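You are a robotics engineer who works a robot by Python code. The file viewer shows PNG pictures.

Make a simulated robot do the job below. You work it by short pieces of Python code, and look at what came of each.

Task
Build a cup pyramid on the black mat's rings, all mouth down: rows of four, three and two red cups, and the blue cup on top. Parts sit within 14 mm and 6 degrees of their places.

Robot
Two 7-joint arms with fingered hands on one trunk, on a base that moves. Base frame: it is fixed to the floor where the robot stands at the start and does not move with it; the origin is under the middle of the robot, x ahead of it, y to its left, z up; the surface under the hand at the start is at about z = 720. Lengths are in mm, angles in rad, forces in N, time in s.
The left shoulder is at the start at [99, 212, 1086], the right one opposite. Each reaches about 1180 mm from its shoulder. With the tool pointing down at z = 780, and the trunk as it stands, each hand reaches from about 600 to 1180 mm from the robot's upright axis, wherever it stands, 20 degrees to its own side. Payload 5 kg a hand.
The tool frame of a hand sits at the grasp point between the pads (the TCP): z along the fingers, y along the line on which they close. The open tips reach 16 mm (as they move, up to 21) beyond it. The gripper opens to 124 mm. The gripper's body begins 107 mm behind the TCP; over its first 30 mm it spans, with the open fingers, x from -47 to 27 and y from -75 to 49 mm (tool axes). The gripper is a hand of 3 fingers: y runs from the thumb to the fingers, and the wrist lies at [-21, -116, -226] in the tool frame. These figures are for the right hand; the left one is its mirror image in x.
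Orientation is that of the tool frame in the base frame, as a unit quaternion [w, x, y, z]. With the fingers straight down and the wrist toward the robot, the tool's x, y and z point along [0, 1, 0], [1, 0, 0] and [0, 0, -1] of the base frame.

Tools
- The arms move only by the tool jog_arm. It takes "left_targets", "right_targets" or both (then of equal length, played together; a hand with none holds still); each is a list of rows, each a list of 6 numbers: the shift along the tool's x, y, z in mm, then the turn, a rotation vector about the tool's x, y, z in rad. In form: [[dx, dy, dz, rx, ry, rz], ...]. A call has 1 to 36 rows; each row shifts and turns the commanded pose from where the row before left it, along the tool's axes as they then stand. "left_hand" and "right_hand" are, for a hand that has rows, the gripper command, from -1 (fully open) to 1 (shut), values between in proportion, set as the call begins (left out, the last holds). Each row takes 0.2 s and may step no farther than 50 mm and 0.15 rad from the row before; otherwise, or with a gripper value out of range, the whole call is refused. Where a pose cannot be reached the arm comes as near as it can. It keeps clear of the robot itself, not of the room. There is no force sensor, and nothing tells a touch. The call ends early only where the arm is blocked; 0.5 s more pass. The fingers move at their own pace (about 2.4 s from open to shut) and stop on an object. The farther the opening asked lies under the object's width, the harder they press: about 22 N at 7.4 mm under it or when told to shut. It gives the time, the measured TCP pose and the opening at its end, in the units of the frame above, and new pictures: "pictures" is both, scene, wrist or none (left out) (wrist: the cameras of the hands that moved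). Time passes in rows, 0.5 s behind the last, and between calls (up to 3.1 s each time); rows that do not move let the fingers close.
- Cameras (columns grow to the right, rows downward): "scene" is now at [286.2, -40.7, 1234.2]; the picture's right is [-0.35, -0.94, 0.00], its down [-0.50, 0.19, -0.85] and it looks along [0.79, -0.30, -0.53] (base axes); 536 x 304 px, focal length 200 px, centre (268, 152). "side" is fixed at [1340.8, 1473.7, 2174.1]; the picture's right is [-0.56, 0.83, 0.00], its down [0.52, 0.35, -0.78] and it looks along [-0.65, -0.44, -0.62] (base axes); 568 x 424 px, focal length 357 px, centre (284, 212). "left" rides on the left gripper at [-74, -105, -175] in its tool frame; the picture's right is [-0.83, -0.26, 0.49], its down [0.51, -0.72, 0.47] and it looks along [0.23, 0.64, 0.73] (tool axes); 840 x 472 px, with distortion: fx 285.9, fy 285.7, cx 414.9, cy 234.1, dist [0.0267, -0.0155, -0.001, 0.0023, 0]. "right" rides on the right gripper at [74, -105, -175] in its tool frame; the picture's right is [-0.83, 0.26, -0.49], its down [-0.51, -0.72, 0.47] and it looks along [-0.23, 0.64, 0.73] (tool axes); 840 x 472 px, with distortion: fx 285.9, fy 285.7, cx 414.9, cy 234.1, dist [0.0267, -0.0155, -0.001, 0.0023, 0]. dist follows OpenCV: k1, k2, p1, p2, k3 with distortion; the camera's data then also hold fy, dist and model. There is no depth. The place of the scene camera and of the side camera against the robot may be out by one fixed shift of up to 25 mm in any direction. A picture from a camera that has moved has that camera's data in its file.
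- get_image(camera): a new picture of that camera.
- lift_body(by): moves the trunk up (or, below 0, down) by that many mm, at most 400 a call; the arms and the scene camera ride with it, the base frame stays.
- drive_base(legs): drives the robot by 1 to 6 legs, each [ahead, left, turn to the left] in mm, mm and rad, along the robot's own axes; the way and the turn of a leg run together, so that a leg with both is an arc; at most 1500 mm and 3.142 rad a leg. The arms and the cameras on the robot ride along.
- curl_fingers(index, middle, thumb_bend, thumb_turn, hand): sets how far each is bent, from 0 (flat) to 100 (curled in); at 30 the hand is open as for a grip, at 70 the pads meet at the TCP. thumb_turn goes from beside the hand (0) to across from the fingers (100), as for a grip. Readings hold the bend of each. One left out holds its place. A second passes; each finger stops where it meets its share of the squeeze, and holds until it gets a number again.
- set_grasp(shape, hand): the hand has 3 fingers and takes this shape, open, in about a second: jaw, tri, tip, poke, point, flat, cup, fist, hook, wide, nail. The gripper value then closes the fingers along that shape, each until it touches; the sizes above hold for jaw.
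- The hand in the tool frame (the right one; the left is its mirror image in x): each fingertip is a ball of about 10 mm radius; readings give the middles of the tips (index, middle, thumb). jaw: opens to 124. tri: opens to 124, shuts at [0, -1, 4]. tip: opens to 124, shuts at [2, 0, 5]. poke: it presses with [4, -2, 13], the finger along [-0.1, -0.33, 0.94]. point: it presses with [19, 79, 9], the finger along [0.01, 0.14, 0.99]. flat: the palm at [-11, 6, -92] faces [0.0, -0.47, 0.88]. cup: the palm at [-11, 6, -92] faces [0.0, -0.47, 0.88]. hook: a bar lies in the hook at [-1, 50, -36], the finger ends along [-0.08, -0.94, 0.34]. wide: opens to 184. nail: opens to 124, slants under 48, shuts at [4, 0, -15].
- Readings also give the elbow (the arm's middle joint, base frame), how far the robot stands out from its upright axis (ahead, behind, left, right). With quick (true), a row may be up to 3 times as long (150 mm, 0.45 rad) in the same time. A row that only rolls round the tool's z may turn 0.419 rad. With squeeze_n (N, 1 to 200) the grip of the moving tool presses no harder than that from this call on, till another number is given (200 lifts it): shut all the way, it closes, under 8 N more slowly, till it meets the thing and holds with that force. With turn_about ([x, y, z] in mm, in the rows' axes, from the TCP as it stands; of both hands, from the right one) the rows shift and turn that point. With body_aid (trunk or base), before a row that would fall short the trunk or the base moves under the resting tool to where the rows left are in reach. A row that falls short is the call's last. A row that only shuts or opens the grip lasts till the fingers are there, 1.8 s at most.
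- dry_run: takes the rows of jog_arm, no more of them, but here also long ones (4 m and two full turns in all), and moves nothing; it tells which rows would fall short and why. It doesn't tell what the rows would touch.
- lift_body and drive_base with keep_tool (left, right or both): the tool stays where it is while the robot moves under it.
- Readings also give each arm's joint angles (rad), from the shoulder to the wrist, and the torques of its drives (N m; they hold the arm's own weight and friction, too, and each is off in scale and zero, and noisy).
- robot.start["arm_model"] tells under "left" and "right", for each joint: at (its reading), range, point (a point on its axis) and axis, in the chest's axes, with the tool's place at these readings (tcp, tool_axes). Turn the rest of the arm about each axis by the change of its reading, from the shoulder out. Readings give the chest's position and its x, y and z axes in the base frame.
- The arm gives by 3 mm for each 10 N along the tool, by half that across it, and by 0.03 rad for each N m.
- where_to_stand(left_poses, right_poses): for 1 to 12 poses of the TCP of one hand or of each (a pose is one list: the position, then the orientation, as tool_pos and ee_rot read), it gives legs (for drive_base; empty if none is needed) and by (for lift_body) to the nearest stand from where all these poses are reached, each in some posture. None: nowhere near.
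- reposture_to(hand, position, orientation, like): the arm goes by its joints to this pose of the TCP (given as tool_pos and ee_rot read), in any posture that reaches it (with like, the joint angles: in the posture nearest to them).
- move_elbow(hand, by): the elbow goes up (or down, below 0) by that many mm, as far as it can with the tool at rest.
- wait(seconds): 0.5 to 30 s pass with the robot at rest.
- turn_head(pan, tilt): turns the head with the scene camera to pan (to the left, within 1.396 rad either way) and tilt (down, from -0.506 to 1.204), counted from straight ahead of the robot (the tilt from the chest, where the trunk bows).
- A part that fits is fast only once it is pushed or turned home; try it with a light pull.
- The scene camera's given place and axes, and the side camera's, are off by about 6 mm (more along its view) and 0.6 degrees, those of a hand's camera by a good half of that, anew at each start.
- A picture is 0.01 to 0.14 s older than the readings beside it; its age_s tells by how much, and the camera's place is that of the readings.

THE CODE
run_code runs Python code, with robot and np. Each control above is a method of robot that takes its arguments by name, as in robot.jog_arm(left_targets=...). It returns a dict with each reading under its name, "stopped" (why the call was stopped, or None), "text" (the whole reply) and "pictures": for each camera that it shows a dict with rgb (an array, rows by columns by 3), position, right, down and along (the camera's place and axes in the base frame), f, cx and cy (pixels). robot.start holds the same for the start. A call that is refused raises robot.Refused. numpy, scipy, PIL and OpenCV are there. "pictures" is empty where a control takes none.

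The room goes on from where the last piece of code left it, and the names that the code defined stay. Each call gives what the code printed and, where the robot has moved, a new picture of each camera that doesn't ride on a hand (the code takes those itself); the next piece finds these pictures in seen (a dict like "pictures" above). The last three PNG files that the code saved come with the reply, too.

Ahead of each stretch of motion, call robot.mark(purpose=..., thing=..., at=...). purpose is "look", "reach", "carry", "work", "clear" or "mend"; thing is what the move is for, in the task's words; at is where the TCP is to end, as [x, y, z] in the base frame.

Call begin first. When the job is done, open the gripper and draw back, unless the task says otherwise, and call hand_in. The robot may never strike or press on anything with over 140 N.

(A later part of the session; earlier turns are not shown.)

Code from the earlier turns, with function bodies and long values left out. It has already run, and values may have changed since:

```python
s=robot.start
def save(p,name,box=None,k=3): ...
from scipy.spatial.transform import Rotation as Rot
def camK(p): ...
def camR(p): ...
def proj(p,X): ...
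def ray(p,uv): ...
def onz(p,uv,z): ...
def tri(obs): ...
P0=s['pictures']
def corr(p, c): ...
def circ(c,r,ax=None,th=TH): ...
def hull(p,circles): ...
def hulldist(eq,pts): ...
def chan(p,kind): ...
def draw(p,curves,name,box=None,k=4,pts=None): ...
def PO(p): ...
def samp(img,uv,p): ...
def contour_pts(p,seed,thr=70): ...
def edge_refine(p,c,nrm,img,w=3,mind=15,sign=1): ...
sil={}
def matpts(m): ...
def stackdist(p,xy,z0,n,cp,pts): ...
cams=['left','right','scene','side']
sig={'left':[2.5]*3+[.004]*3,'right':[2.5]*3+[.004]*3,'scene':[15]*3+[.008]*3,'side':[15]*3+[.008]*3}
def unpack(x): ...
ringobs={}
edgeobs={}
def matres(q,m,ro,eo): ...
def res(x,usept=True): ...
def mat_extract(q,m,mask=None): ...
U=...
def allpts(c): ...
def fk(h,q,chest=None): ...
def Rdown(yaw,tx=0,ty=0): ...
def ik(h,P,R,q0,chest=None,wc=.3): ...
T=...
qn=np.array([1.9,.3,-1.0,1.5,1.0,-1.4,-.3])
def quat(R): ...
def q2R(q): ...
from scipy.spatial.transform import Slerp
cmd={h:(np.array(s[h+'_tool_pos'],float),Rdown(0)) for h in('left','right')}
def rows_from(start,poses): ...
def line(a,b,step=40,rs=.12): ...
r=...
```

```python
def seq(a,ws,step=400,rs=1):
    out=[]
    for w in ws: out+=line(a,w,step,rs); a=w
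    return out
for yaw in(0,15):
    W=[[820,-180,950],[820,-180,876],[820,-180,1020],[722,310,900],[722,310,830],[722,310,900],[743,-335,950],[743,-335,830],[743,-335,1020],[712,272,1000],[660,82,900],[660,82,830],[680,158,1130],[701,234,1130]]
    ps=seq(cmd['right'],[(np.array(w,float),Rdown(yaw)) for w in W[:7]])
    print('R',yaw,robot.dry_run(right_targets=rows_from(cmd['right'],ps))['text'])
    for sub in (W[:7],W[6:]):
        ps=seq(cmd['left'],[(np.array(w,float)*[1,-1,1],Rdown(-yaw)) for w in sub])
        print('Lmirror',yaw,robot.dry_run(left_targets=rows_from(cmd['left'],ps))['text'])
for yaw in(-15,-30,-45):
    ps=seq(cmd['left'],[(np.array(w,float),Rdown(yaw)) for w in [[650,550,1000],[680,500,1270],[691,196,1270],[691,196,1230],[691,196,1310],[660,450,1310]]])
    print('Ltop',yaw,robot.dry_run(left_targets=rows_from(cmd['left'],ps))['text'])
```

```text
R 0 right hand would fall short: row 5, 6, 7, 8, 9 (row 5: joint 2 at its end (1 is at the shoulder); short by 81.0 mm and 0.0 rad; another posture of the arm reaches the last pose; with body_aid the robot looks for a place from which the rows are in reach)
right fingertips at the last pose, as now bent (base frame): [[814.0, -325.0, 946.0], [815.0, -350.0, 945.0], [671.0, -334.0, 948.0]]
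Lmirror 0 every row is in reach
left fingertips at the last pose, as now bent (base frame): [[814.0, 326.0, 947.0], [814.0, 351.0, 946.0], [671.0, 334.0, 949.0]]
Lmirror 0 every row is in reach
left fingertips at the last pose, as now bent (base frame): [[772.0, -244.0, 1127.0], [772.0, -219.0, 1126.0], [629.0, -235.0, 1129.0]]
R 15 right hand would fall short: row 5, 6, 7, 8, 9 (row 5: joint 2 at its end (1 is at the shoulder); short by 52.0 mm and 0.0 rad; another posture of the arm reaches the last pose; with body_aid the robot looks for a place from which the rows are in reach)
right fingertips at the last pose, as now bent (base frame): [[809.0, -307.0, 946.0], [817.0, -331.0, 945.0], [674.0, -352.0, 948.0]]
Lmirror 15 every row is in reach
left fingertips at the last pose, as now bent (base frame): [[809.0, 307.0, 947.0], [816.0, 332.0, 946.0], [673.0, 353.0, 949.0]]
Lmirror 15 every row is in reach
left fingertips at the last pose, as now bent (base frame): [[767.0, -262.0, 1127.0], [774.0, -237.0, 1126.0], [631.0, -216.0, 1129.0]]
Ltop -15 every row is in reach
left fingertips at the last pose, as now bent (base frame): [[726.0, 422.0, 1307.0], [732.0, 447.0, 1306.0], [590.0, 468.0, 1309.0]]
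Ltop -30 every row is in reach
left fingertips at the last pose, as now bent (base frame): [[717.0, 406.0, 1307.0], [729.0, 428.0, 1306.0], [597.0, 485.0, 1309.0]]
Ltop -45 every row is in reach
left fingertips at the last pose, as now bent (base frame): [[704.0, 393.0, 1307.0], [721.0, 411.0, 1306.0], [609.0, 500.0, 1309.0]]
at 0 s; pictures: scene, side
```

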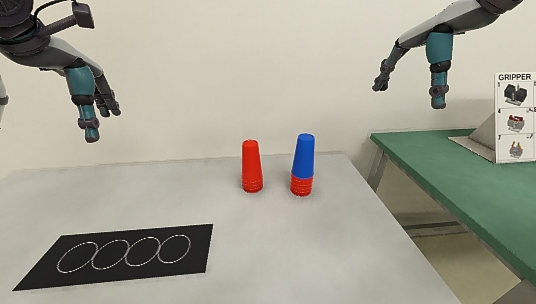

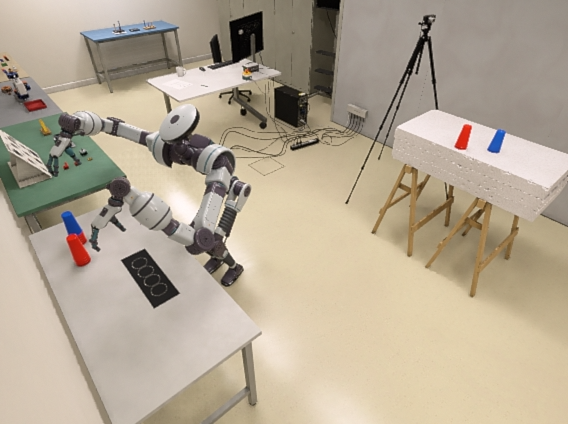

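```python
def plan(start,way,Rend=None,vmax=44,acc=12,v0=8,v1=6,rad=60,rot_span=(0,1),vlim=None):
    # smooth path through way points; returns poses, one per row
    P=[np.array(start[0],float)]+[np.array(w,float) for w in way]
    rads=rad if hasattr(rad,'__len__') else [rad]*len(P)
    pts=[P[0]]
    for i in range(1,len(P)-1):
        a,b=P[i-1]-P[i],P[i+1]-P[i]; la,lb=np.linalg.norm(a),np.linalg.norm(b)
        r=rads[i-1]; ra,rb=(r if hasattr(r,'__len__') else (r,r))
        ra=min(ra,la*(1 if i==1 else .5)); rb=min(rb,lb*(1 if i==len(P)-2 else .5))
        A,B=P[i]+a/la*ra,P[i]+b/lb*rb
        for t in np.linspace(0,1,20): pts.append((1-t)**2*A+2*t*(1-t)*P[i]+t*t*B)
    pts.append(P[-1]); pts=np.array(pts); S=np.r_[0,np.cumsum(np.linalg.norm(np.diff(pts,axis=0),axis=1))]
    L=S[-1]; sg=np.linspace(0,L,400)
    v=np.minimum(vmax,np.minimum(np.sqrt(v0**2+2*acc*sg),np.sqrt(v1**2+2*acc*(L-sg))))
    if vlim is not None: v=np.minimum(v,vlim(sg,L))
    t=np.r_[0,np.cumsum(np.diff(sg)/((v[1:]+v[:-1])/2))]
    Rend=start[1] if Rend is None else Rend
    n=int(max(1,np.ceil(t[-1]),np.ceil(Rot.from_matrix(start[1].T@Rend).magnitude()/.08)))
    ss=np.interp(np.linspace(0,t[-1],n+1)[1:],t,sg)
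    sl=Slerp([0,1],Rot.from_matrix([start[1],Rend]))
    f=np.clip((np.arange(1,n+1)/n-rot_span[0])/(rot_span[1]-rot_span[0]),0,1); f=f*f*(3-2*f)
    return [(np.array([np.interp(x,S,pts[:,k]) for k in range(3)]),sl(ff).as_matrix()) for x,ff in zip(ss,f)]
def gval(w): return float(1-2*w/124)
log=[]
def report(r,h):
    P=np.array(r[h+'_tool_pos']);R=q2R(r[h+'_ee_rot'])
    print(h,'t',r['time'],'stopped',r['stopped'],'pos',P,'err',P-cmd[h][0],'rot err deg',np.degrees(Rot.from_matrix(R@cmd[h][1].T).as_rotvec()),'w',r[h+'_width'])
    print('   q',r[h+'_joint angles'],'elbow',r[h+'_elbow'],'tips',r[h+'_fingertips'],'chest',r['chest position'],r['robot x, y, heading'])
def go(h,poses,grip=None,squeeze=None,pics='none',check=True):
    global last
    rows=rows_from(cmd[h],poses)
    if check:
        d=robot.dry_run(**{h+'_targets':rows})
        if 'every row is in reach' not in d['text']: print(d['text']); raise RuntimeError('not in reach')
    kw={h+'_targets':rows,'pictures':pics}
    if grip is not None: kw[h+'_hand']=grip
    if squeeze is not None: kw['squeeze_n']=squeeze
    r=robot.jog_arm(**kw); cmd[h]=poses[-1]; last=r; log.append((h,cmd[h],r)); report(r,h)
    if r['stopped']: print(r['text']); raise RuntimeError('stopped')
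    return r
RL=Rdown(-30)
tgt=np.array([743,-335.4,975])-RL[:,0]*2.5
ps=plan(cmd['left'],[[tgt[0],tgt[1],1025],tgt],RL,rad=[(120,45)])
print(len(ps))
robot.mark(purpose='reach',thing='blue cup',at=[float(tgt[0]),float(tgt[1]),906.])
r=go('left',ps,gval(82),pics='wrist')
L1=r['pictures']['left']; R1=robot.get_image(camera='right')['pictures']['right']
print({k:v for k,v in L1.items() if k!='rgb'}); print({k:v for k,v in R1.items() if k!='rgb'})
save(L1,'a.png',None,2); save(R1,'b.png',None,2)
```

```text
15
left t 3.5 stopped None pos [ 743.  -338.2  973.4] err [ 1.25 -0.63 -1.6 ] rot err deg [-0.14 -0.21  0.16] w 84.3
   q [2.201, -0.03, -1.332, 1.45, 1.018, -1.417, 0.934] elbow [576.2, 160.3, 1095.9] tips [[-7.8, 50.8, 4.8], [14.8, 50.1, 4.8], [0.2, -52.0, 3.8]] chest [83.6, -0.3, 1099.1] [-4.0, -0.4, -0.001]
{'position': array([ 613.3, -349.9, 1149.7]), 'right': array([-0.64, -0.59, -0.49]), 'down': array([-0.37,  0.8 , -0.48]), 'along': array([ 0.67, -0.12, -0.73]), 'f': 285.9, 'cx': 414.9, 'cy': 234.1, 'fy': 285.7, 'dist': array([ 0.03, -0.02, -0.  ,  0.  ,  0.  ]), 'model': 'radial', 'age_s': 0.041}
{'position': array([ 487.1, -411.8, 1264.8]), 'right': array([ 0.26, -0.83,  0.49]), 'down': array([-0.72, -0.51, -0.47]), 'along': array([ 0.64, -0.23, -0.73]), 'f': 285.9, 'cx': 414.9, 'cy': 234.1, 'fy': 285.7, 'dist': array([ 0.03, -0.02, -0.  ,  0.  ,  0.  ]), 'model': 'radial', 'age_s': 0.045}
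at 4 s; pictures: scene, side, a.png, b.png
```

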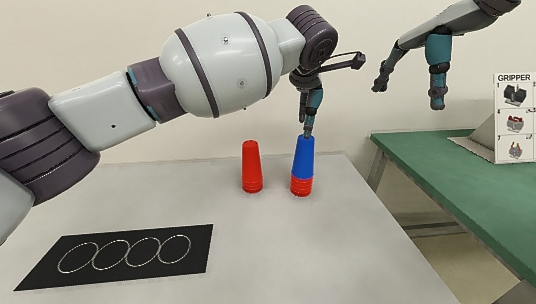

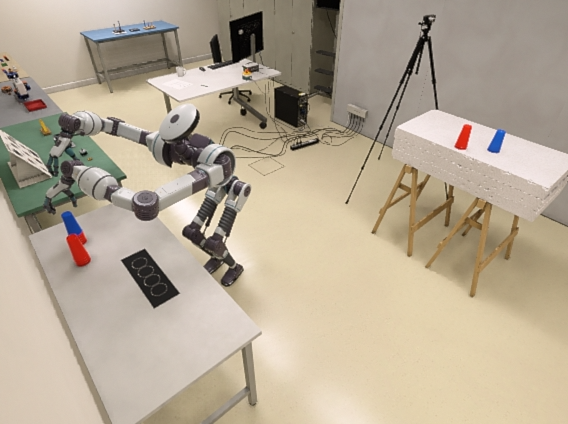

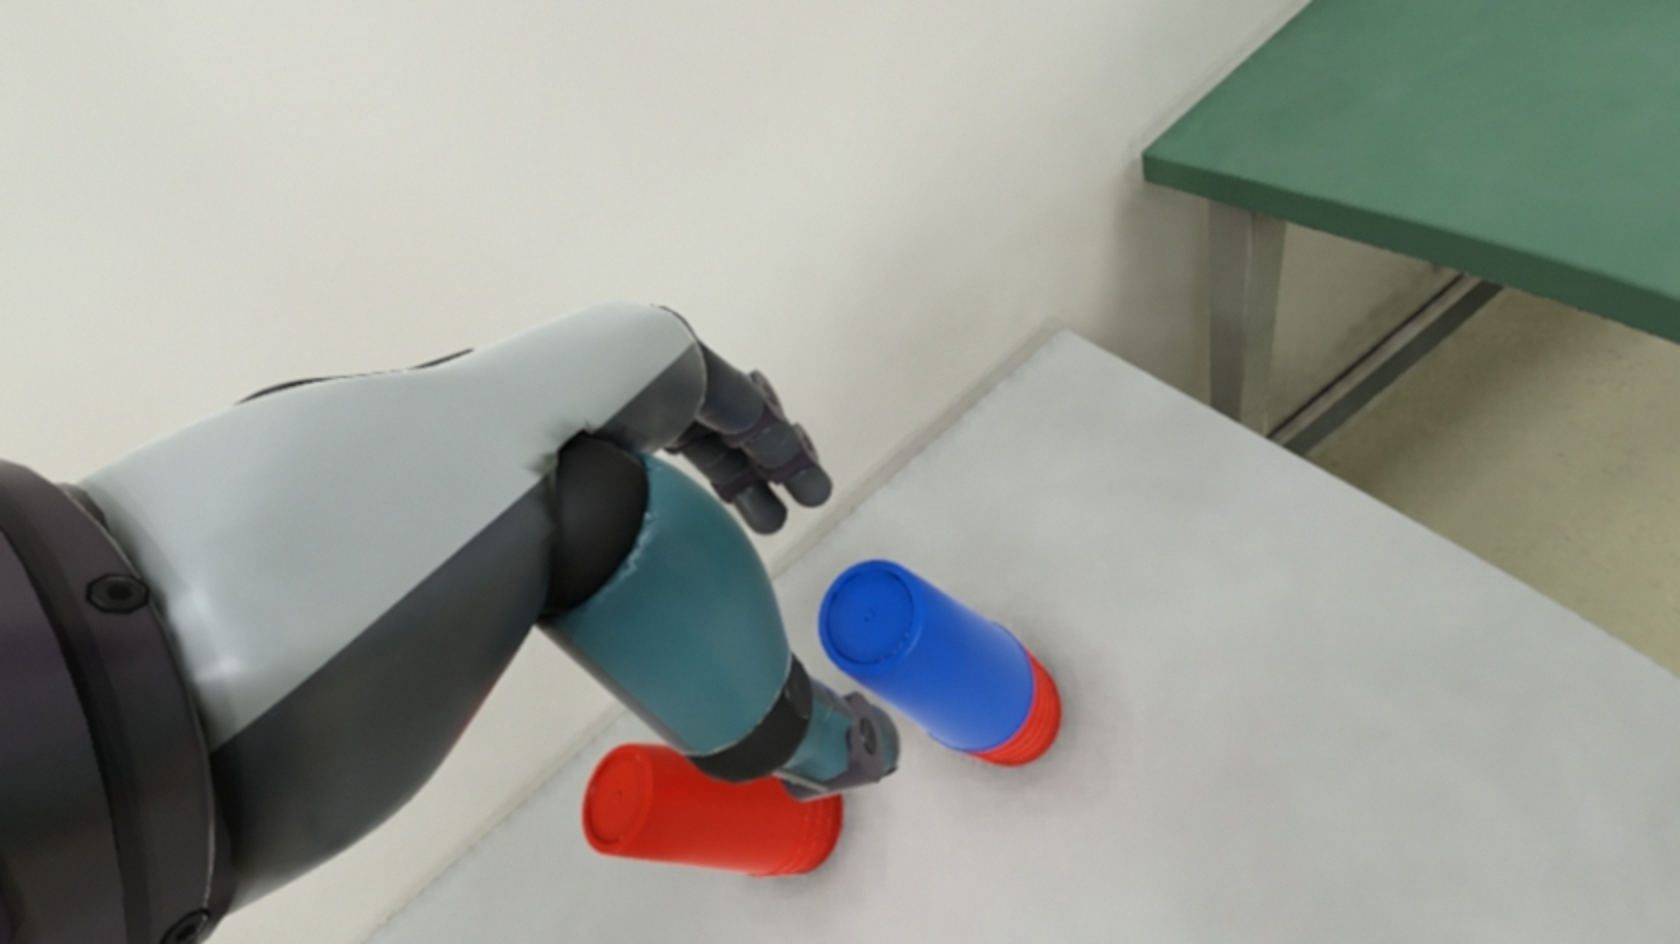

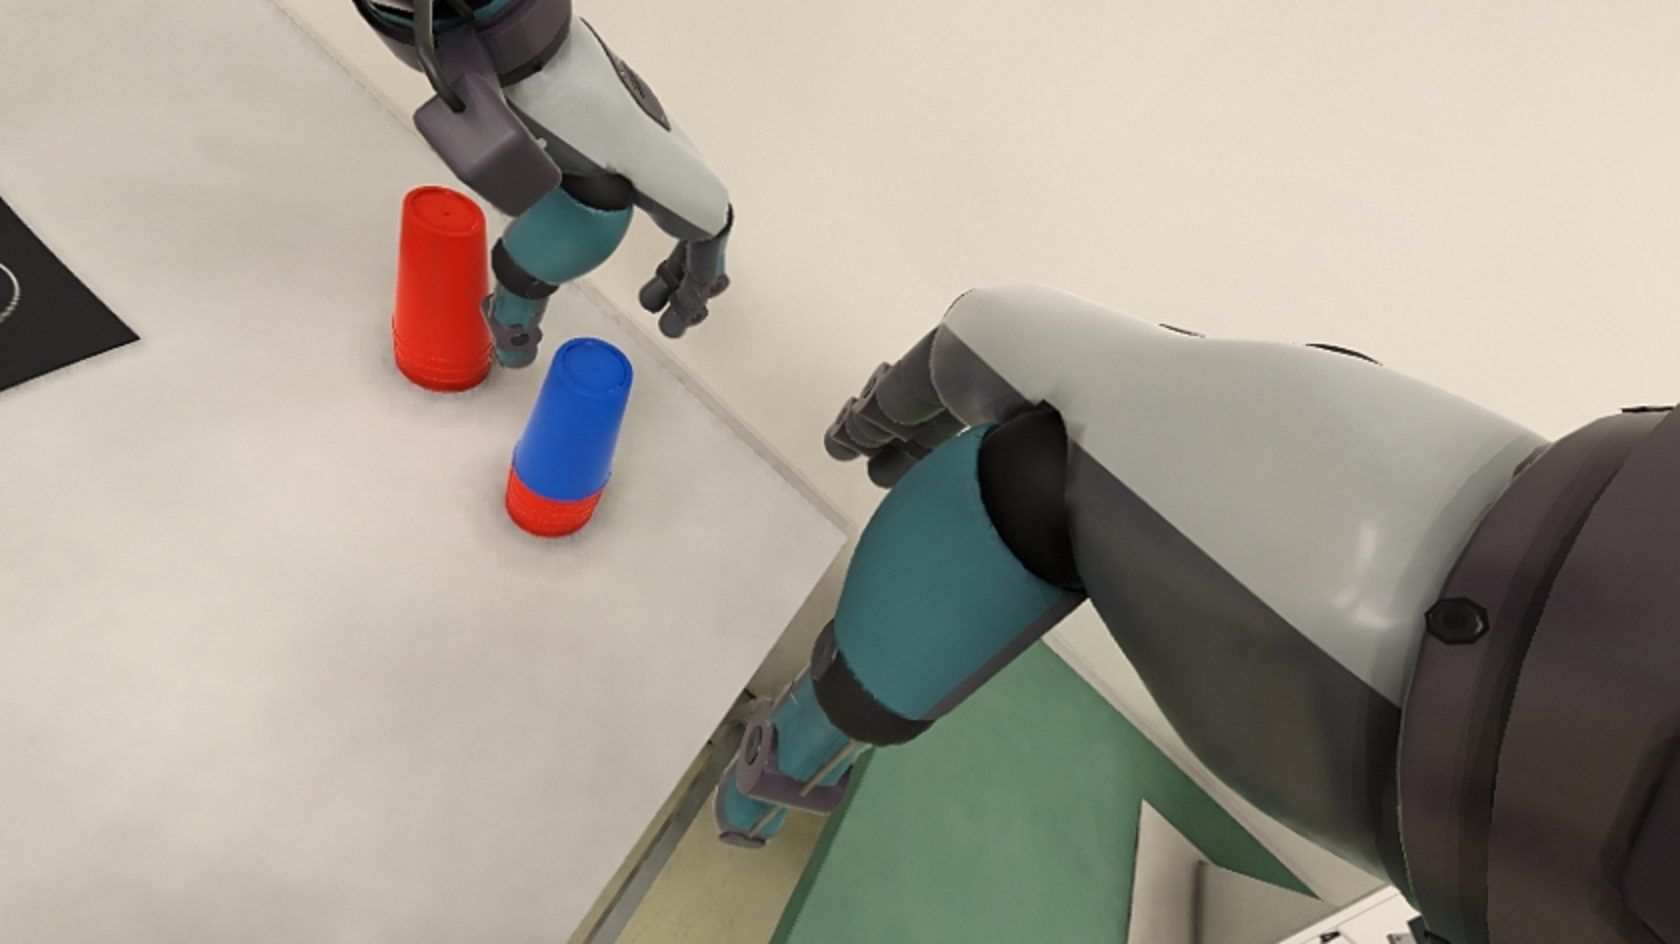

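```python
def cupmask(p):
    a=p['rgb'].astype(float); R,G,B=a[...,0],a[...,1],a[...,2]
    return ((R-np.maximum(G,B))>55)|(((B-R)>70)&((B-G)>45))
def resample(poly,step=1.5):
    P=np.vstack([poly,poly[:1]]); S=np.r_[0,np.cumsum(np.linalg.norm(np.diff(P,axis=0),axis=1))]
    ss=np.arange(0,S[-1],step); c=np.c_[np.interp(ss,S,P[:,0]),np.interp(ss,S,P[:,1])]
    t=np.roll(c,-1,0)-np.roll(c,1,0); t/=np.linalg.norm(t,axis=1)[:,None]; n=np.c_[-t[:,1],t[:,0]]
    if ((c-c.mean(0))*n).sum()<0: n=-n
    return c,n
def sil_extract(q,distf,polys,w=4):
    # edge points of a cup against a plain grey/white or black background, near the predicted outline
    cs=[];ns=[]
    for poly in polys:
        c,n=resample(poly); ok=distf(c)>-.3; cs.append(c[ok]); ns.append(n[ok])
    c=np.vstack(cs);n=np.vstack(ns); h,wd=q['rgb'].shape[:2]
    ok=(c[:,0]>8)&(c[:,0]<wd-9)&(c[:,1]>8)&(c[:,1]<h-9); c,n=c[ok],n[ok]
    cm=cupmask(q).astype(float); Y=chan(q,'Y'); sat=chan(q,'sat'); G=chan(q,'G'); Rr=q['rgb'][...,0].astype(float)
    ins=samp(cm,c-(w+1)*n,q)>.9; o=c+(w+1)*n
    light=ins&(samp(sat,o,q)<40)&(samp(Y,o,q)>135); dark=ins&(samp(Y,o,q)<55)&(samp(sat,o,q)<14)&(samp(Y,o+4*n,q)<55)
    return edge_refine(q,c[light],n[light],Y,w,14)
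def stack_polys(q,xy,z0,n,cp):
    H,rt,rb,rm,pit=cp; c=lambda z,r:circ([xy[0],xy[1],z],r); zt=z0+(n-1)*pit
    return [hull(q,[c(zt+H,rt),c(zt,rb)])[0],hull(q,[c(z0,rm),c(zt+2,rm)])[0]]
# general adjustment
par={'m':U['m'].copy(),'A':U['A'].copy(),'B':U['B'].copy(),'cp':U['cp'].copy(),'zt':np.array([U['m'][2]-1.5])}
for c in cams: par['c_'+c]=U['cc'][c].copy()
views=[]
for c in cams:
    views.append(dict(cam=c,p=P0[c],st=[(k,4 if k=='A' else 6,pts) for (k,cc),pts in sil.items() if cc==c and len(pts)],ro=ringobs[c],eo=edgeobs[c],cups=[],id=len(views)))
    par['v%d'%views[-1]['id']]=np.zeros(6)
vsig=np.array([.7]*3+[.0012]*3)
def vq(v,P=None):
    P=P or par
    return corr(v['p'],P['c_'+v['cam']]+P['v%d'%v['id']])
def cupcircles(c5,cp):
    # c5: mouth centre x,y,z and lean (dx/dz, dy/dz)
    H,rt,rb,rm,pit=cp; ax=np.array([c5[3],c5[4],1.]); ax/=np.linalg.norm(ax); o=np.array(c5[:3])
    return [circ(o+ax*H,rt,ax),circ(o,rb,ax)],[circ(o,rm,ax),circ(o+ax*2,rm,ax)]
def cupdist(q,c5,cp,pts):
    a,b=cupcircles(c5,cp); return np.minimum(hulldist(hull(q,a)[1],pts),hulldist(hull(q,b)[1],pts))
def view_res(v,P):
    q=vq(v,P); r=[P['v%d'%v['id']]/vsig]
    for k,n,pts in v['st']: r.append(stackdist(q,P[k],P['zt'][0],n,P['cp'],pts))
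    if v['ro'] or v['eo']: r.append(matres(q,P['m'],v['ro'],v['eo']))
    for k,row,pts in v['cups']: r.append(cupdist(q,[*P[k],P['m'][2]+row*P['cp'][0],0,0],P['cp'],pts))
    return np.concatenate(r)
def view_keys(v): return {'v%d'%v['id'],'c_'+v['cam'],'m','cp','zt'}|{k for k,_,_ in v['st']}|{k for k,_,_ in v['cups']}
extra=[]
def prior_res(P):
    r=[P['c_'+c]/sig[c] for c in cams]+[[(P['m'][2]-P['zt'][0]-1.5)/1.0,(P['zt'][0]-721)/6]]
    for f in extra: r.append(np.atleast_1d(f(P)))
    return np.concatenate(r)
def adjust(iters=4,show=True):
    keys=list(par); idx={}; n=0
    for k in keys: idx[k]=np.arange(n,n+len(par[k])); n+=len(par[k])
    for it in range(iters):
        Hs=np.zeros((n,n)); g=np.zeros(n); rms=[]
        blocks=[(lambda P,v=v:view_res(v,P),view_keys(v),True) for v in views]+[(prior_res,[k for k in keys if k[0]!='v'],False)]
        for f,ks,rob in blocks:
            r0=f(par); cols=[];J=[]
            for k in ks:
                for j in range(len(par[k])):
                    e=1e-5 if ((k[0]=='v' or k[:2]=='c_') and j>=3) or (k=='m' and j==3) else 1e-2
                    P=dict(par); P[k]=par[k].copy(); P[k][j]+=e; J.append((f(P)-r0)/e); cols.append(idx[k][j])
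            J=np.array(J).T; w=np.ones(len(r0))
            if rob: w[6:]=1/(1+(r0[6:]/.7)**2); rms.append(np.median(abs(r0[6:])))
            Hs[np.ix_(cols,cols)]+=J.T@(J*w[:,None]); g[cols]+=J.T@(w*r0)
        C=np.linalg.inv(Hs+1e-6*np.eye(n)); d=-C@g
        for k in keys: par[k]=par[k]+d[idx[k]]
    if show:
        sd=np.sqrt(np.diag(C))
        for k in keys:
            if k[0]!='v':
                sc=np.ones(len(par[k]))
                if k[:2]=='c_': sc[3:]=57.3
                if k=='m': sc[3]=57.3
                print(k,par[k]*sc,'+-',sd[idx[k]]*sc)
        print('med res',np.array(rms))
def add_view(cam,p,stacks={},mat=True,cups={},w=4):
    v=dict(cam=cam,p=p,st=[],ro=[],eo=[],cups=[],id=len(views)); par['v%d'%v['id']]=np.zeros(6); views.append(v)
    v['spec']=(stacks,mat,cups); extract(v,w); return v
def extract(v,w=4):
    stacks,mat,cups=v['spec']; q=vq(v); v['st']=[]; v['cups']=[]
    for k,n in stacks.items():
        pts=sil_extract(q,lambda c:stackdist(q,par[k],par['zt'][0],n,par['cp'],c),stack_polys(q,par[k],par['zt'][0],n,par['cp']),w)
        if len(pts)>8: v['st'].append((k,n,pts))
    for k,row in cups.items():
        c5=[*par[k],par['m'][2]+row*par['cp'][0],0,0]
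        pts=sil_extract(q,lambda c:cupdist(q,c5,par['cp'],c),[hull(q,cc)[0] for cc in cupcircles(c5,par['cp'])],w)
        if len(pts)>8: v['cups'].append((k,row,pts))
    if mat: v['ro'],v['eo']=mat_extract(q,par['m'])
def vpts(v): return np.vstack([np.zeros((0,2))]+[x[-1] for x in v['st']+v['ro']+v['eo']+v['cups']])
def tipcurves(q,r,h):
    P=np.array(r[h+'_tool_pos']);R=q2R(r[h+'_ee_rot']); out=[]
    for t in r[h+'_fingertips']:
        X=P+R@np.array(t); out.append(proj(q,circ(X,10,X-q['position'])))
    return out
v=add_view('left',L1,{'A':4,'B':6},False); adjust(3,False); extract(v,3); adjust()
q=vq(v); draw(q,stack_polys(q,par['B'],par['zt'][0],6,par['cp'])+tipcurves(q,last,'left'),'a.png',(280,200,560,450),4,vpts(v))
q=corr(R1,par['c_right']+par['v1']); draw(q,tipcurves(q,last,'left')+tipcurves(q,last,'right'),'b.png',(220,100,480,280),5)
```

```text
m [689.59 195.23 725.35  15.34  78.99  38.75 418.85 139.27] +- [2.07 1.99 2.33 0.14 0.34 0.21 1.52 0.63]
A [ 820.28 -182.55] +- [2.19 1.81]
B [ 742.75 -338.51] +- [2.06 1.79]
cp [131.9   25.07  36.23  37.94  15.45] +- [0.75 0.11 0.18 0.15 0.21]
zt [724.32] +- [2.33]
c_left [-0.01  0.02 -0.28 -0.2   0.05 -0.45] +- [1.72 1.72 1.8  0.09 0.09 0.1 ]
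c_right [ 1.73  3.28 -0.48  0.16  0.15 -0.04] +- [1.78 1.75 1.73 0.14 0.1  0.11]
c_scene [ 2.71 16.31  3.01  0.   -0.07  0.21] +- [2.33 3.35 2.02 0.25 0.18 0.12]
c_side [ 7.62  1.41 -5.07 -0.17  0.43 -0.1 ] +- [ 9.31 10.19  9.95  0.31  0.25  0.3 ]
med res [0.11 0.11 0.15 0.12 0.13]
at 4 s; pictures: a.png, b.png
```

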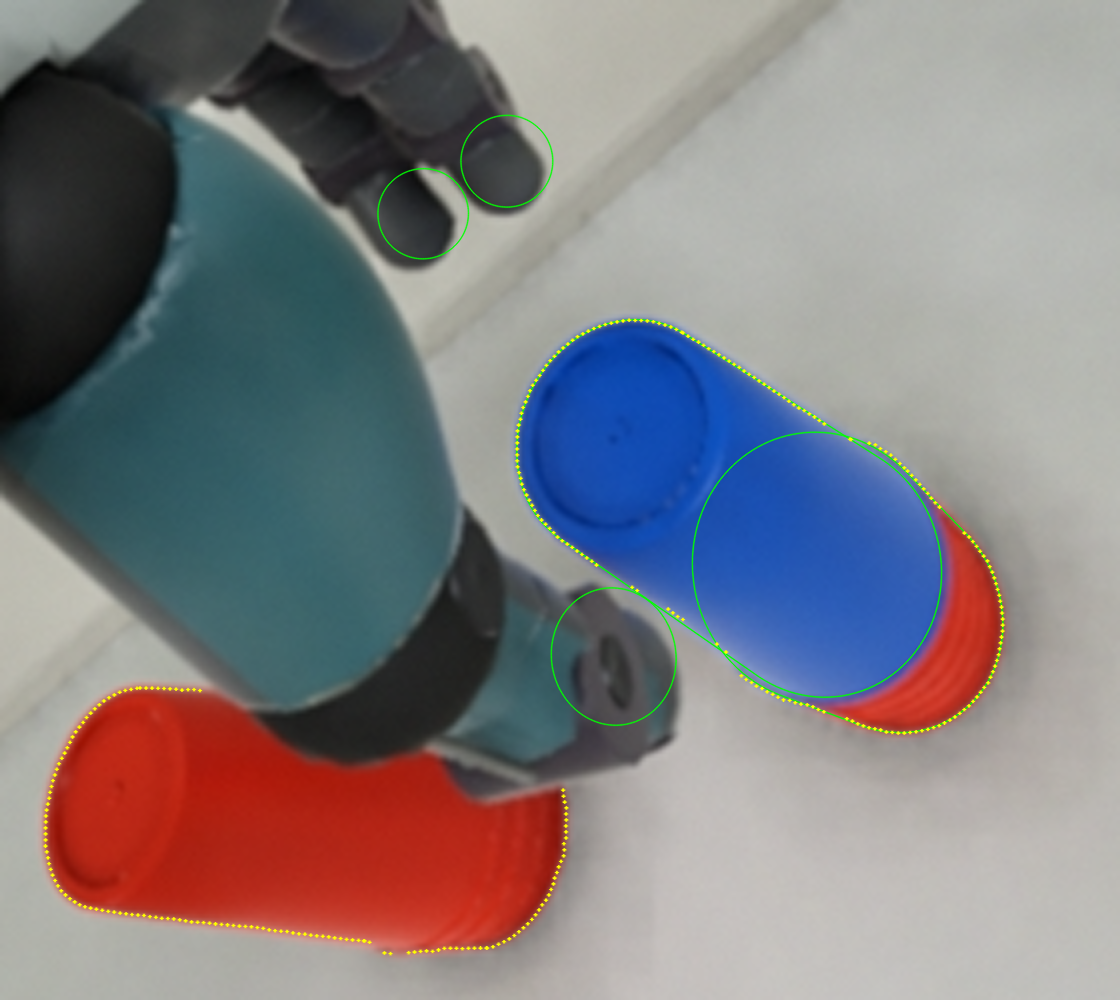

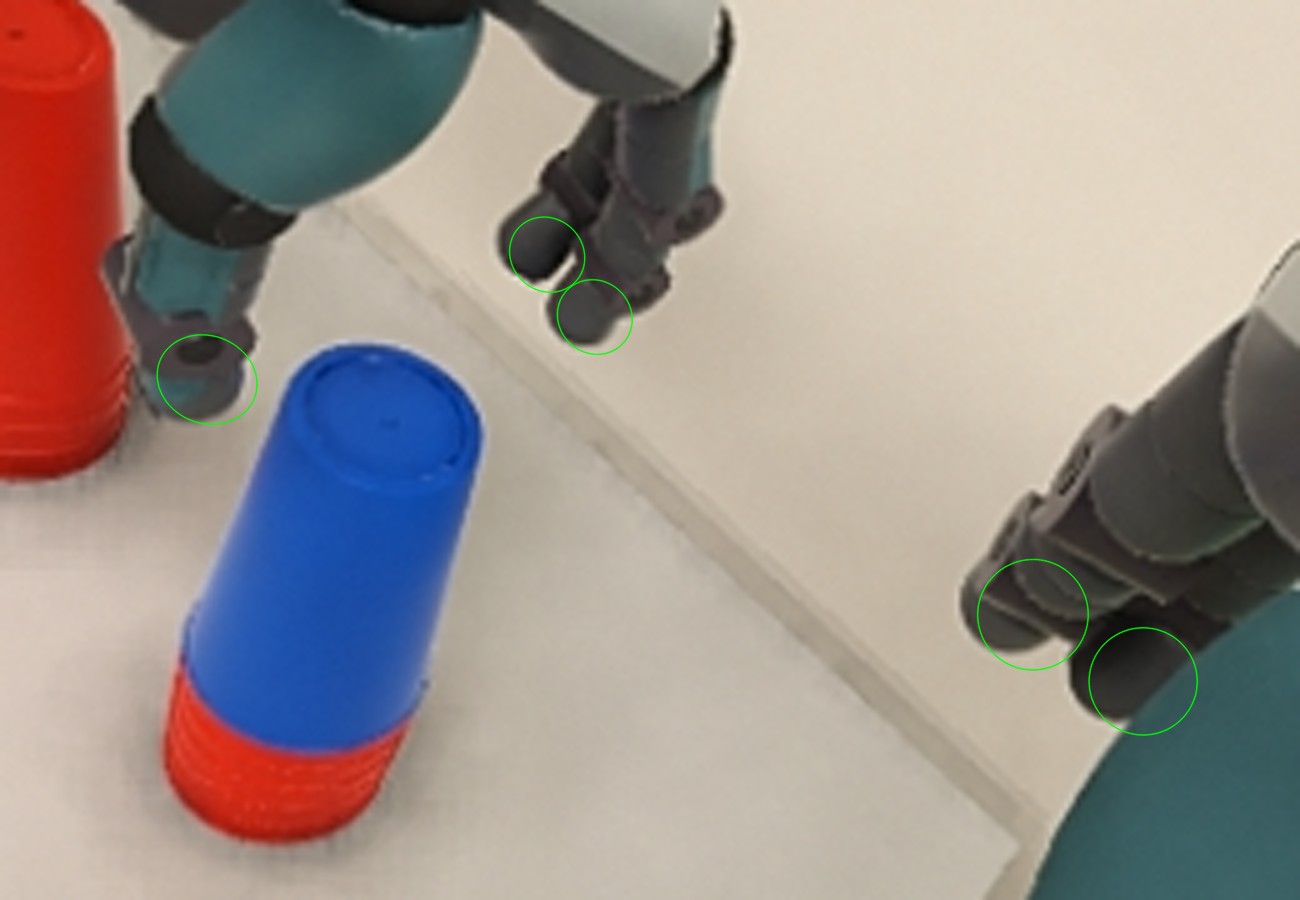

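```python
def tipX(r,h,i): return np.array(r[h+'_tool_pos'])+q2R(r[h+'_ee_rot'])@np.array(r[h+'_fingertips'][i])
r1=last
tipobs=[(L1,'left',tipX(r1,'left',0),(405.4,242.6),1.3),(L1,'left',tipX(r1,'left',1),(383.1,256.6),1.3),
 (R1,'right',tipX(r1,'left',0),(335.8,162.0),1.2),(R1,'right',tipX(r1,'left',1),(326.2,148.8),1.2),(R1,'right',tipX(r1,'left',2),(259,174.6),2),
 (R1,'right',tipX(r1,'right',0),(421.4,220.4),1.5),(R1,'right',tipX(r1,'right',1),(443,233.6),1.5)]
def tipres(P): return np.concatenate([(proj(corr(p,P['c_'+c]),X)[0]-uv)/sg for p,c,X,uv,sg in tipobs])
extra[:]=[tipres]
sig['left']=sig['right']=[3.]*3+[.005]*3
adjust(); print(tipres(par).reshape(-1,2))
print('B top',par['zt']+5*par['cp'][4]+par['cp'][0])
```

```text
m [690.32 193.27 725.07  15.39  79.16  38.83 419.76 139.57] +- [1.52 1.45 2.22 0.13 0.32 0.21 1.39 0.6 ]
A [ 820.97 -185.43] +- [1.65 0.83]
B [ 743.07 -341.72] +- [1.58 0.73]
cp [132.21  25.14  36.32  38.03  15.48] +- [0.72 0.11 0.17 0.14 0.21]
zt [724.] +- [2.22]
c_left [ 1.38 -2.24 -0.68 -0.19  0.08 -0.41] +- [0.75 0.7  1.84 0.09 0.09 0.09]
c_right [ 5.05  5.18 -0.94  0.16  0.22  0.01] +- [0.84 0.99 1.68 0.14 0.1  0.11]
c_scene [ 4.77 15.5   2.86  0.   -0.02  0.24] +- [2.13 3.11 1.93 0.26 0.17 0.12]
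c_side [ 6.97  1.61 -7.51 -0.16  0.43 -0.05] +- [ 9.18 10.18  9.61  0.31  0.25  0.29]
med res [0.11 0.11 0.15 0.12 0.14]
[[-0.53  0.57]
 [ 0.61 -0.17]
 [ 0.12 -0.15]
 [ 0.18  0.47]
 [-0.47 -0.23]
 [ 0.59  0.12]
 [ 0.91  0.21]]
B top [933.6]
at 4 s; pictures: none, as the robot has not moved
```

```python
tgt=np.array([741,-343.4,906.5])
r=go('left',plan(cmd['left'],[[tgt[0],tgt[1],945],tgt],rad=[(30,15)],vmax=25,acc=8))
r=go('left',[cmd['left']]*3,grip=1.0,squeeze=8,pics='wrist',check=False)
print(r['text'])
L2=r['pictures']['left']; R2=robot.get_image(camera='right')['pictures']['right']
save(L2,'a.png',(280,150,600,450),4); save(R2,'b.png',(200,100,400,300),5)
```

```text
left t 4.9 stopped None pos [ 740.8 -343.3  907.1] err [-0.2  0.1  0.6] rot err deg [-0.34 -0.33  0.16] w 84.3
   q [2.178, -0.017, -1.452, 1.47, 0.998, -1.316, 1.002] elbow [576.3, 167.2, 1080.9] tips [[-7.8, 50.8, 4.8], [14.8, 50.1, 4.8], [0.2, -52.0, 3.8]] chest [83.1, -0.4, 1099.4] [-4.0, -0.4, -0.001]
left t 7.5 stopped None pos [ 741.1 -343.1  907. ] err [0.1 0.3 0.5] rot err deg [-0.34 -0.33  0.16] w 48.1
   q [2.178, -0.017, -1.45, 1.47, 0.998, -1.316, 1.002] elbow [576.3, 167.2, 1080.9] tips [[-9.6, 31.2, 4.7], [15.1, 32.9, 4.6], [0.2, -37.1, 3.4]] chest [83.3, -0.4, 1099.4] [-4.0, -0.4, -0.001]
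time: 7.5
left_tool_pos: [741.1, -343.1, 907.0]
left_ee_rot: [0.004, 0.865, 0.501, 0.001]
left_width: 48.1
left_shape: jaw
left_bend: [56.0, 55.0, 53.0, 100.0]
left_fingertips: [[-9.6, 31.2, 4.7], [15.1, 32.9, 4.6], [0.2, -37.1, 3.4]]
left_joint angles: [2.178, -0.017, -1.45, 1.47, 0.998, -1.316, 1.002]
left_joint torques: [38.63, 0.06, 19.2, 3.89, -1.87, 0.38, 0.15]
left_elbow: [576.3, 167.2, 1080.9]
right_tool_pos: [590.2, -487.3, 1089.9]
right_ee_rot: [0.0, 0.707, 0.707, 0.0]
right_width: 123.8
right_shape: jaw
right_bend: [30.0, 30.0, 30.0, 97.0]
right_fingertips: [[8.4, 71.0, 4.2], [-16.8, 72.6, 5.2], [0.1, -72.3, 1.6]]
right_joint angles: [0.642, 1.569, 0.531, 2.079, 1.52, -1.484, 0.51]
right_joint torques: [23.01, 36.14, 16.2, -6.96, -1.28, 1.07, 0.32]
right_elbow: [128.1, -691.7, 1109.5]
left joints allow a turn about the tool's z of: [2.094, -1.396]
trunk travel left (down, up): [-275.0, 288.0]
robot x, y, heading: [-4.0, -0.4, -0.001]
stands out: [824.0, 297.0, 279.0, 768.0]
chest position: [83.3, -0.4, 1099.4]
chest axes: [[0.8086, 0.0, -0.5884], [0.0, 1.0, 0.0], [0.5884, 0.0, 0.8086]]
head pan, tilt: [-0.36, 0.56]
at 8 s; pictures: scene, side, a.png, b.png
```

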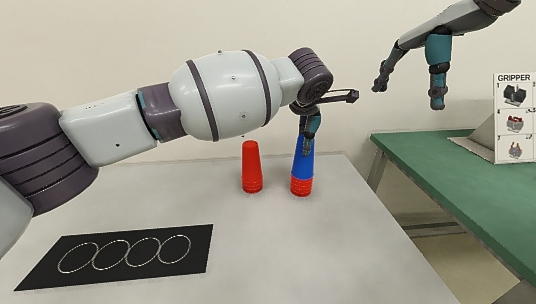

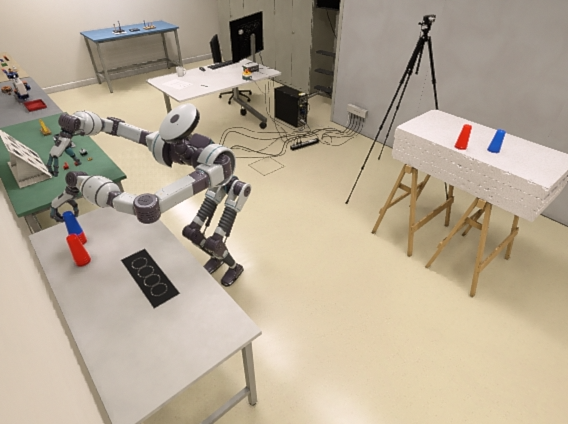

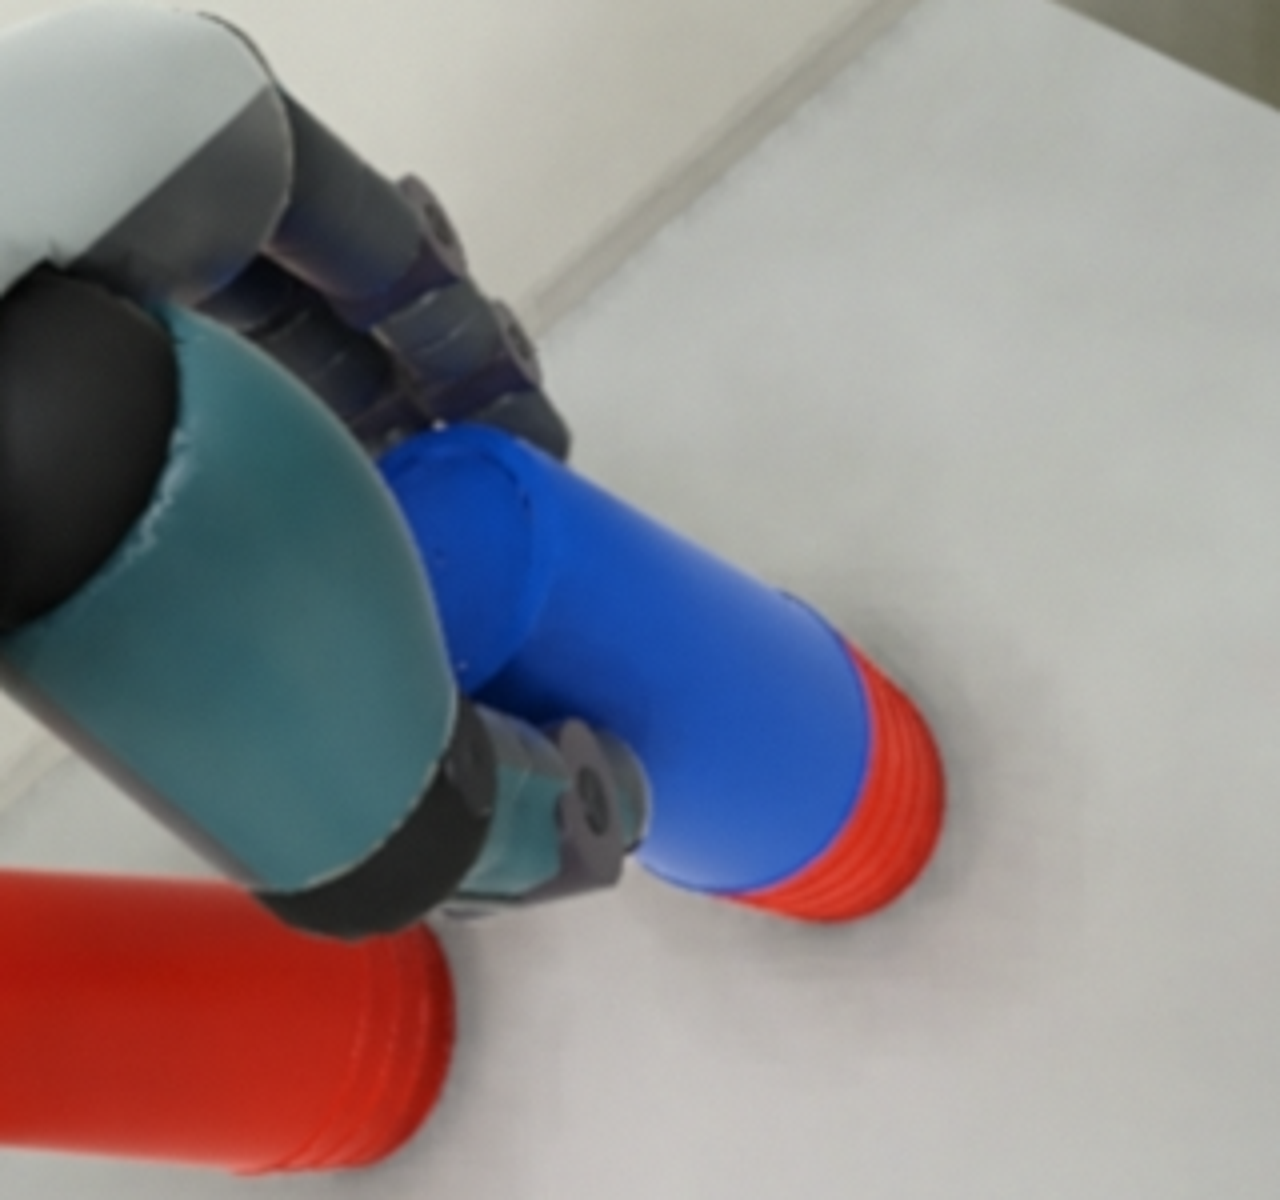

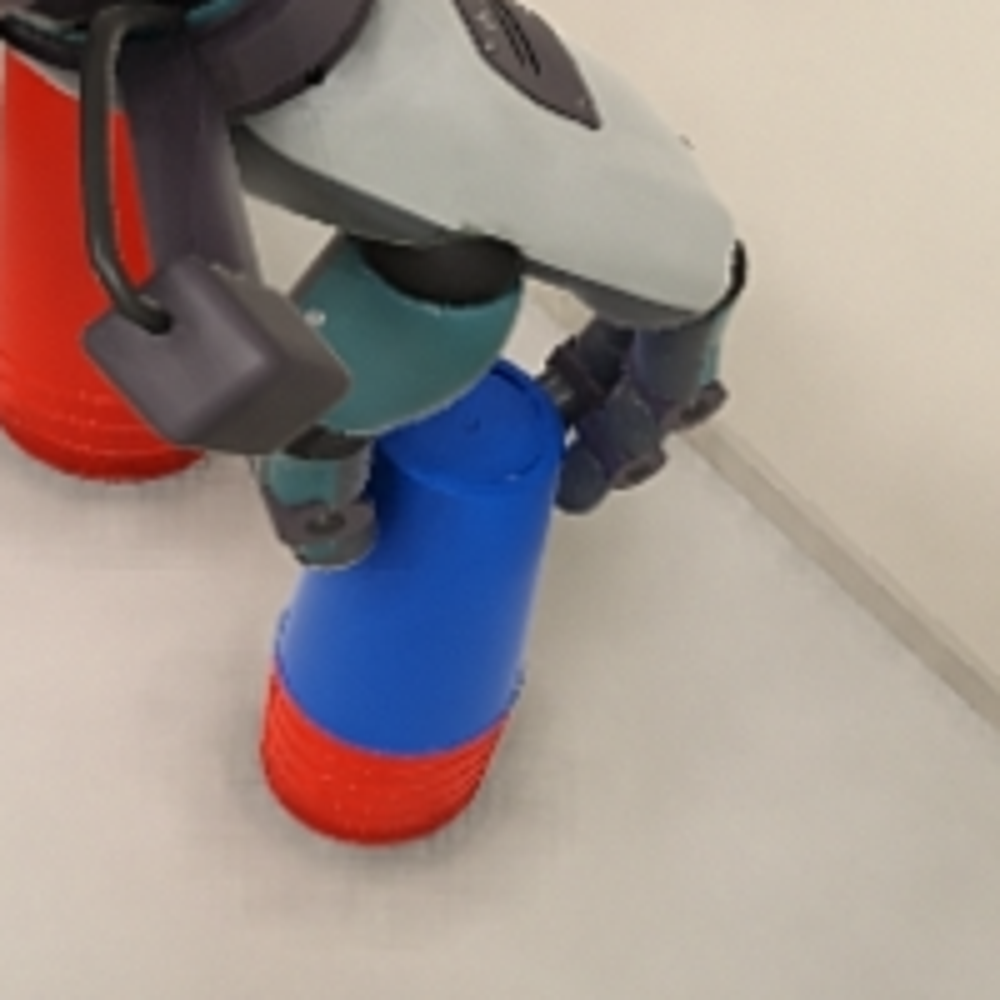

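```python
v=add_view('left',L2,{'A':4},False); 
robot.mark(purpose='carry',thing='blue cup',at=[660.,560.,1060.])
p0=cmd['left'][0]
r=go('left',plan(cmd['left'],[p0+[0,0,45]],vmax=18,acc=5,v0=4,v1=10),pics='wrist')
L3=r['pictures']['left']; R3=robot.get_image(camera='right')['pictures']['right']
save(L3,'a.png',(280,150,600,450),4); save(R3,'b.png',(200,100,400,300),5)
```

```text
left t 8.7 stopped None pos [ 741.9 -341.8  951.8] err [0.9 1.6 0.3] rot err deg [-0.34 -0.33  0.16] w 48.1
   q [2.217, -0.023, -1.401, 1.457, 1.037, -1.36, 0.972] elbow [575.0, 166.9, 1103.9] tips [[-9.6, 31.2, 4.7], [15.1, 32.9, 4.6], [0.2, -37.1, 3.4]] chest [83.1, -0.3, 1099.4] [-4.0, -0.4, -0.001]
at 9 s; pictures: scene, side, a.png, b.png
```

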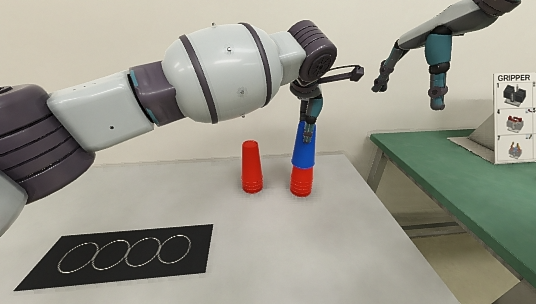

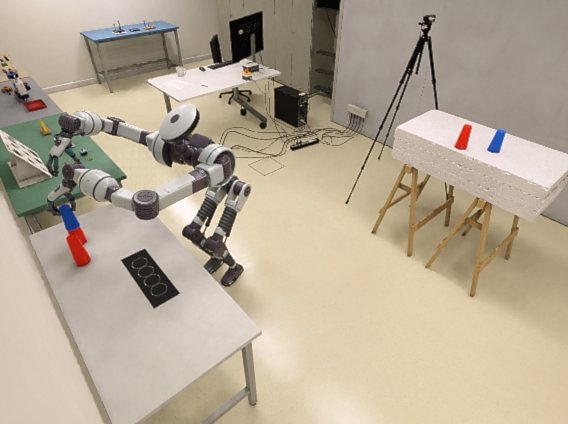

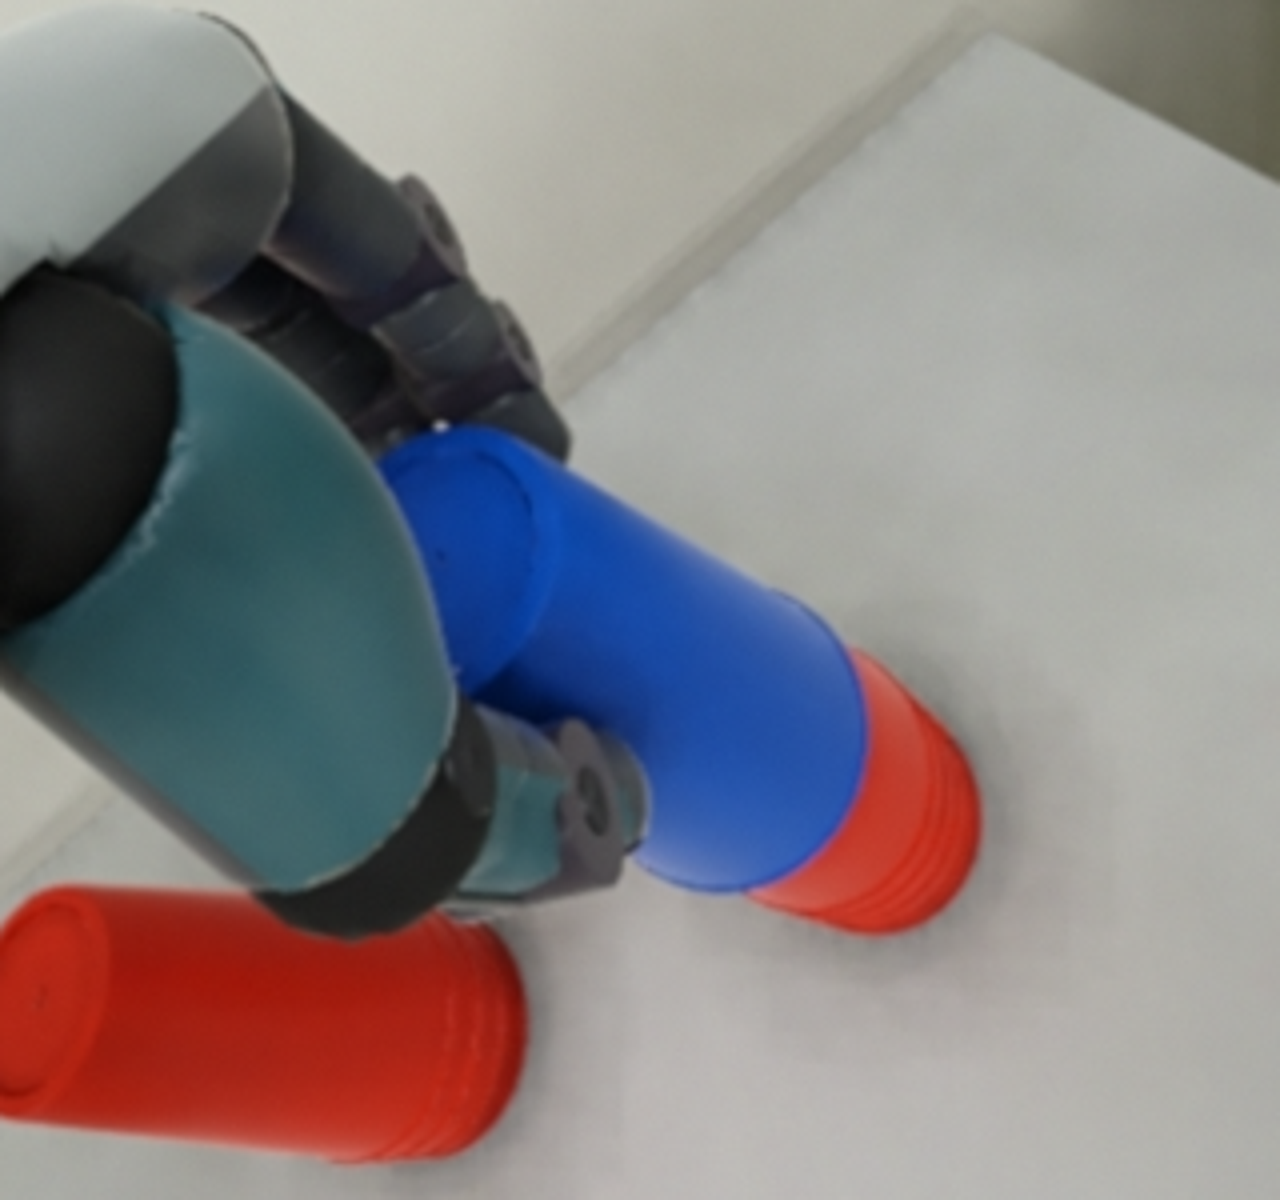

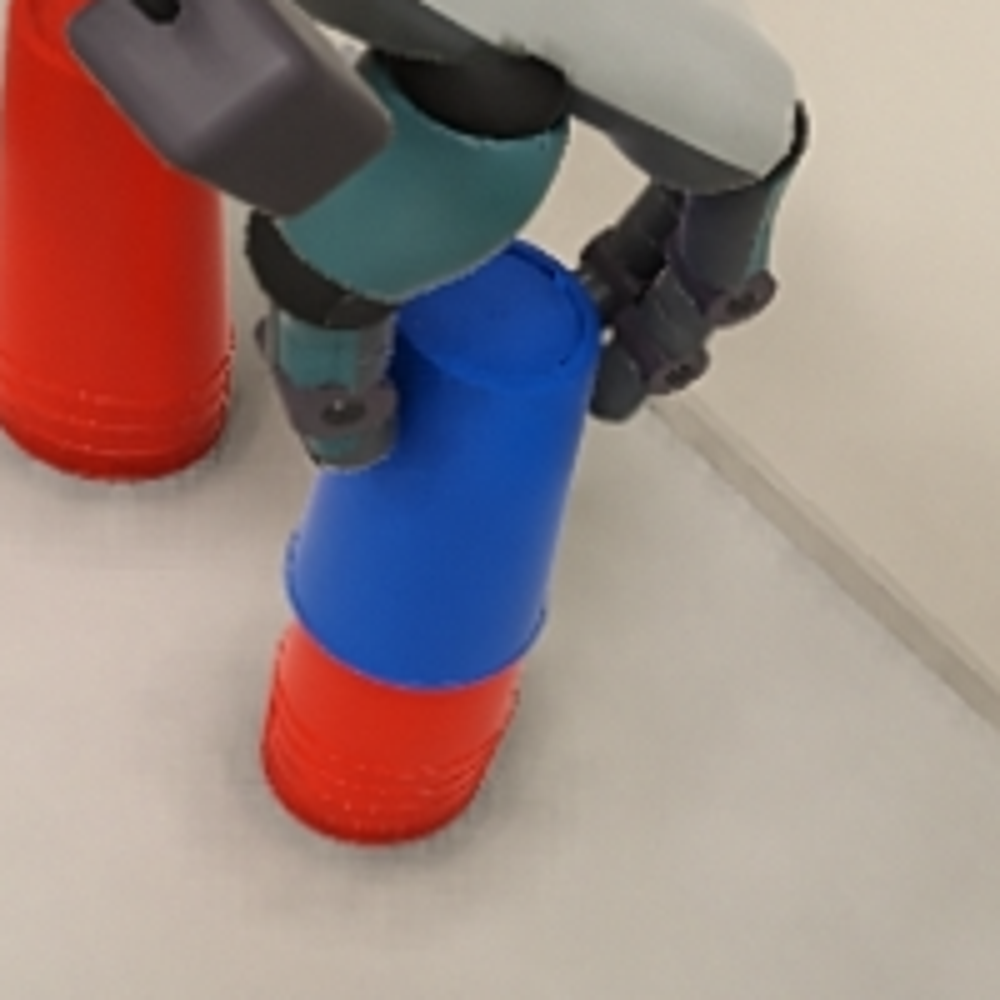

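```python
v=add_view('left',L3,{'A':4},False)
park=np.array([725.,600.,1190.])
robot.mark(purpose='carry',thing='blue cup',at=park.tolist())
p0=cmd['left'][0]
ps=plan(cmd['left'],[[p0[0],p0[1],1095],park],rad=[(45,110)],v0=14)
print(len(ps))
r=go('left',ps,pics='wrist')
L4=r['pictures']['left']; R4=robot.get_image(camera='right')['pictures']['right']
save(L4,'a.png',None,2)
```

```text
27
left t 14.5 stopped None pos [ 724.3  598.  1190.4] err [-0.7 -2.   0.4] rot err deg [0. 0. 0.] w 46.8
   q [2.405, 1.218, -1.08, 1.279, 1.717, -1.655, -0.382] elbow [289.1, 647.9, 1143.6] tips [[-7.8, 31.5, 5.1], [14.7, 32.2, 4.2], [-0.8, -37.5, 4.0]] chest [82.3, 0.3, 1100.3] [-4.0, -0.4, -0.001]
at 14 s; pictures: scene, side, a.png
```

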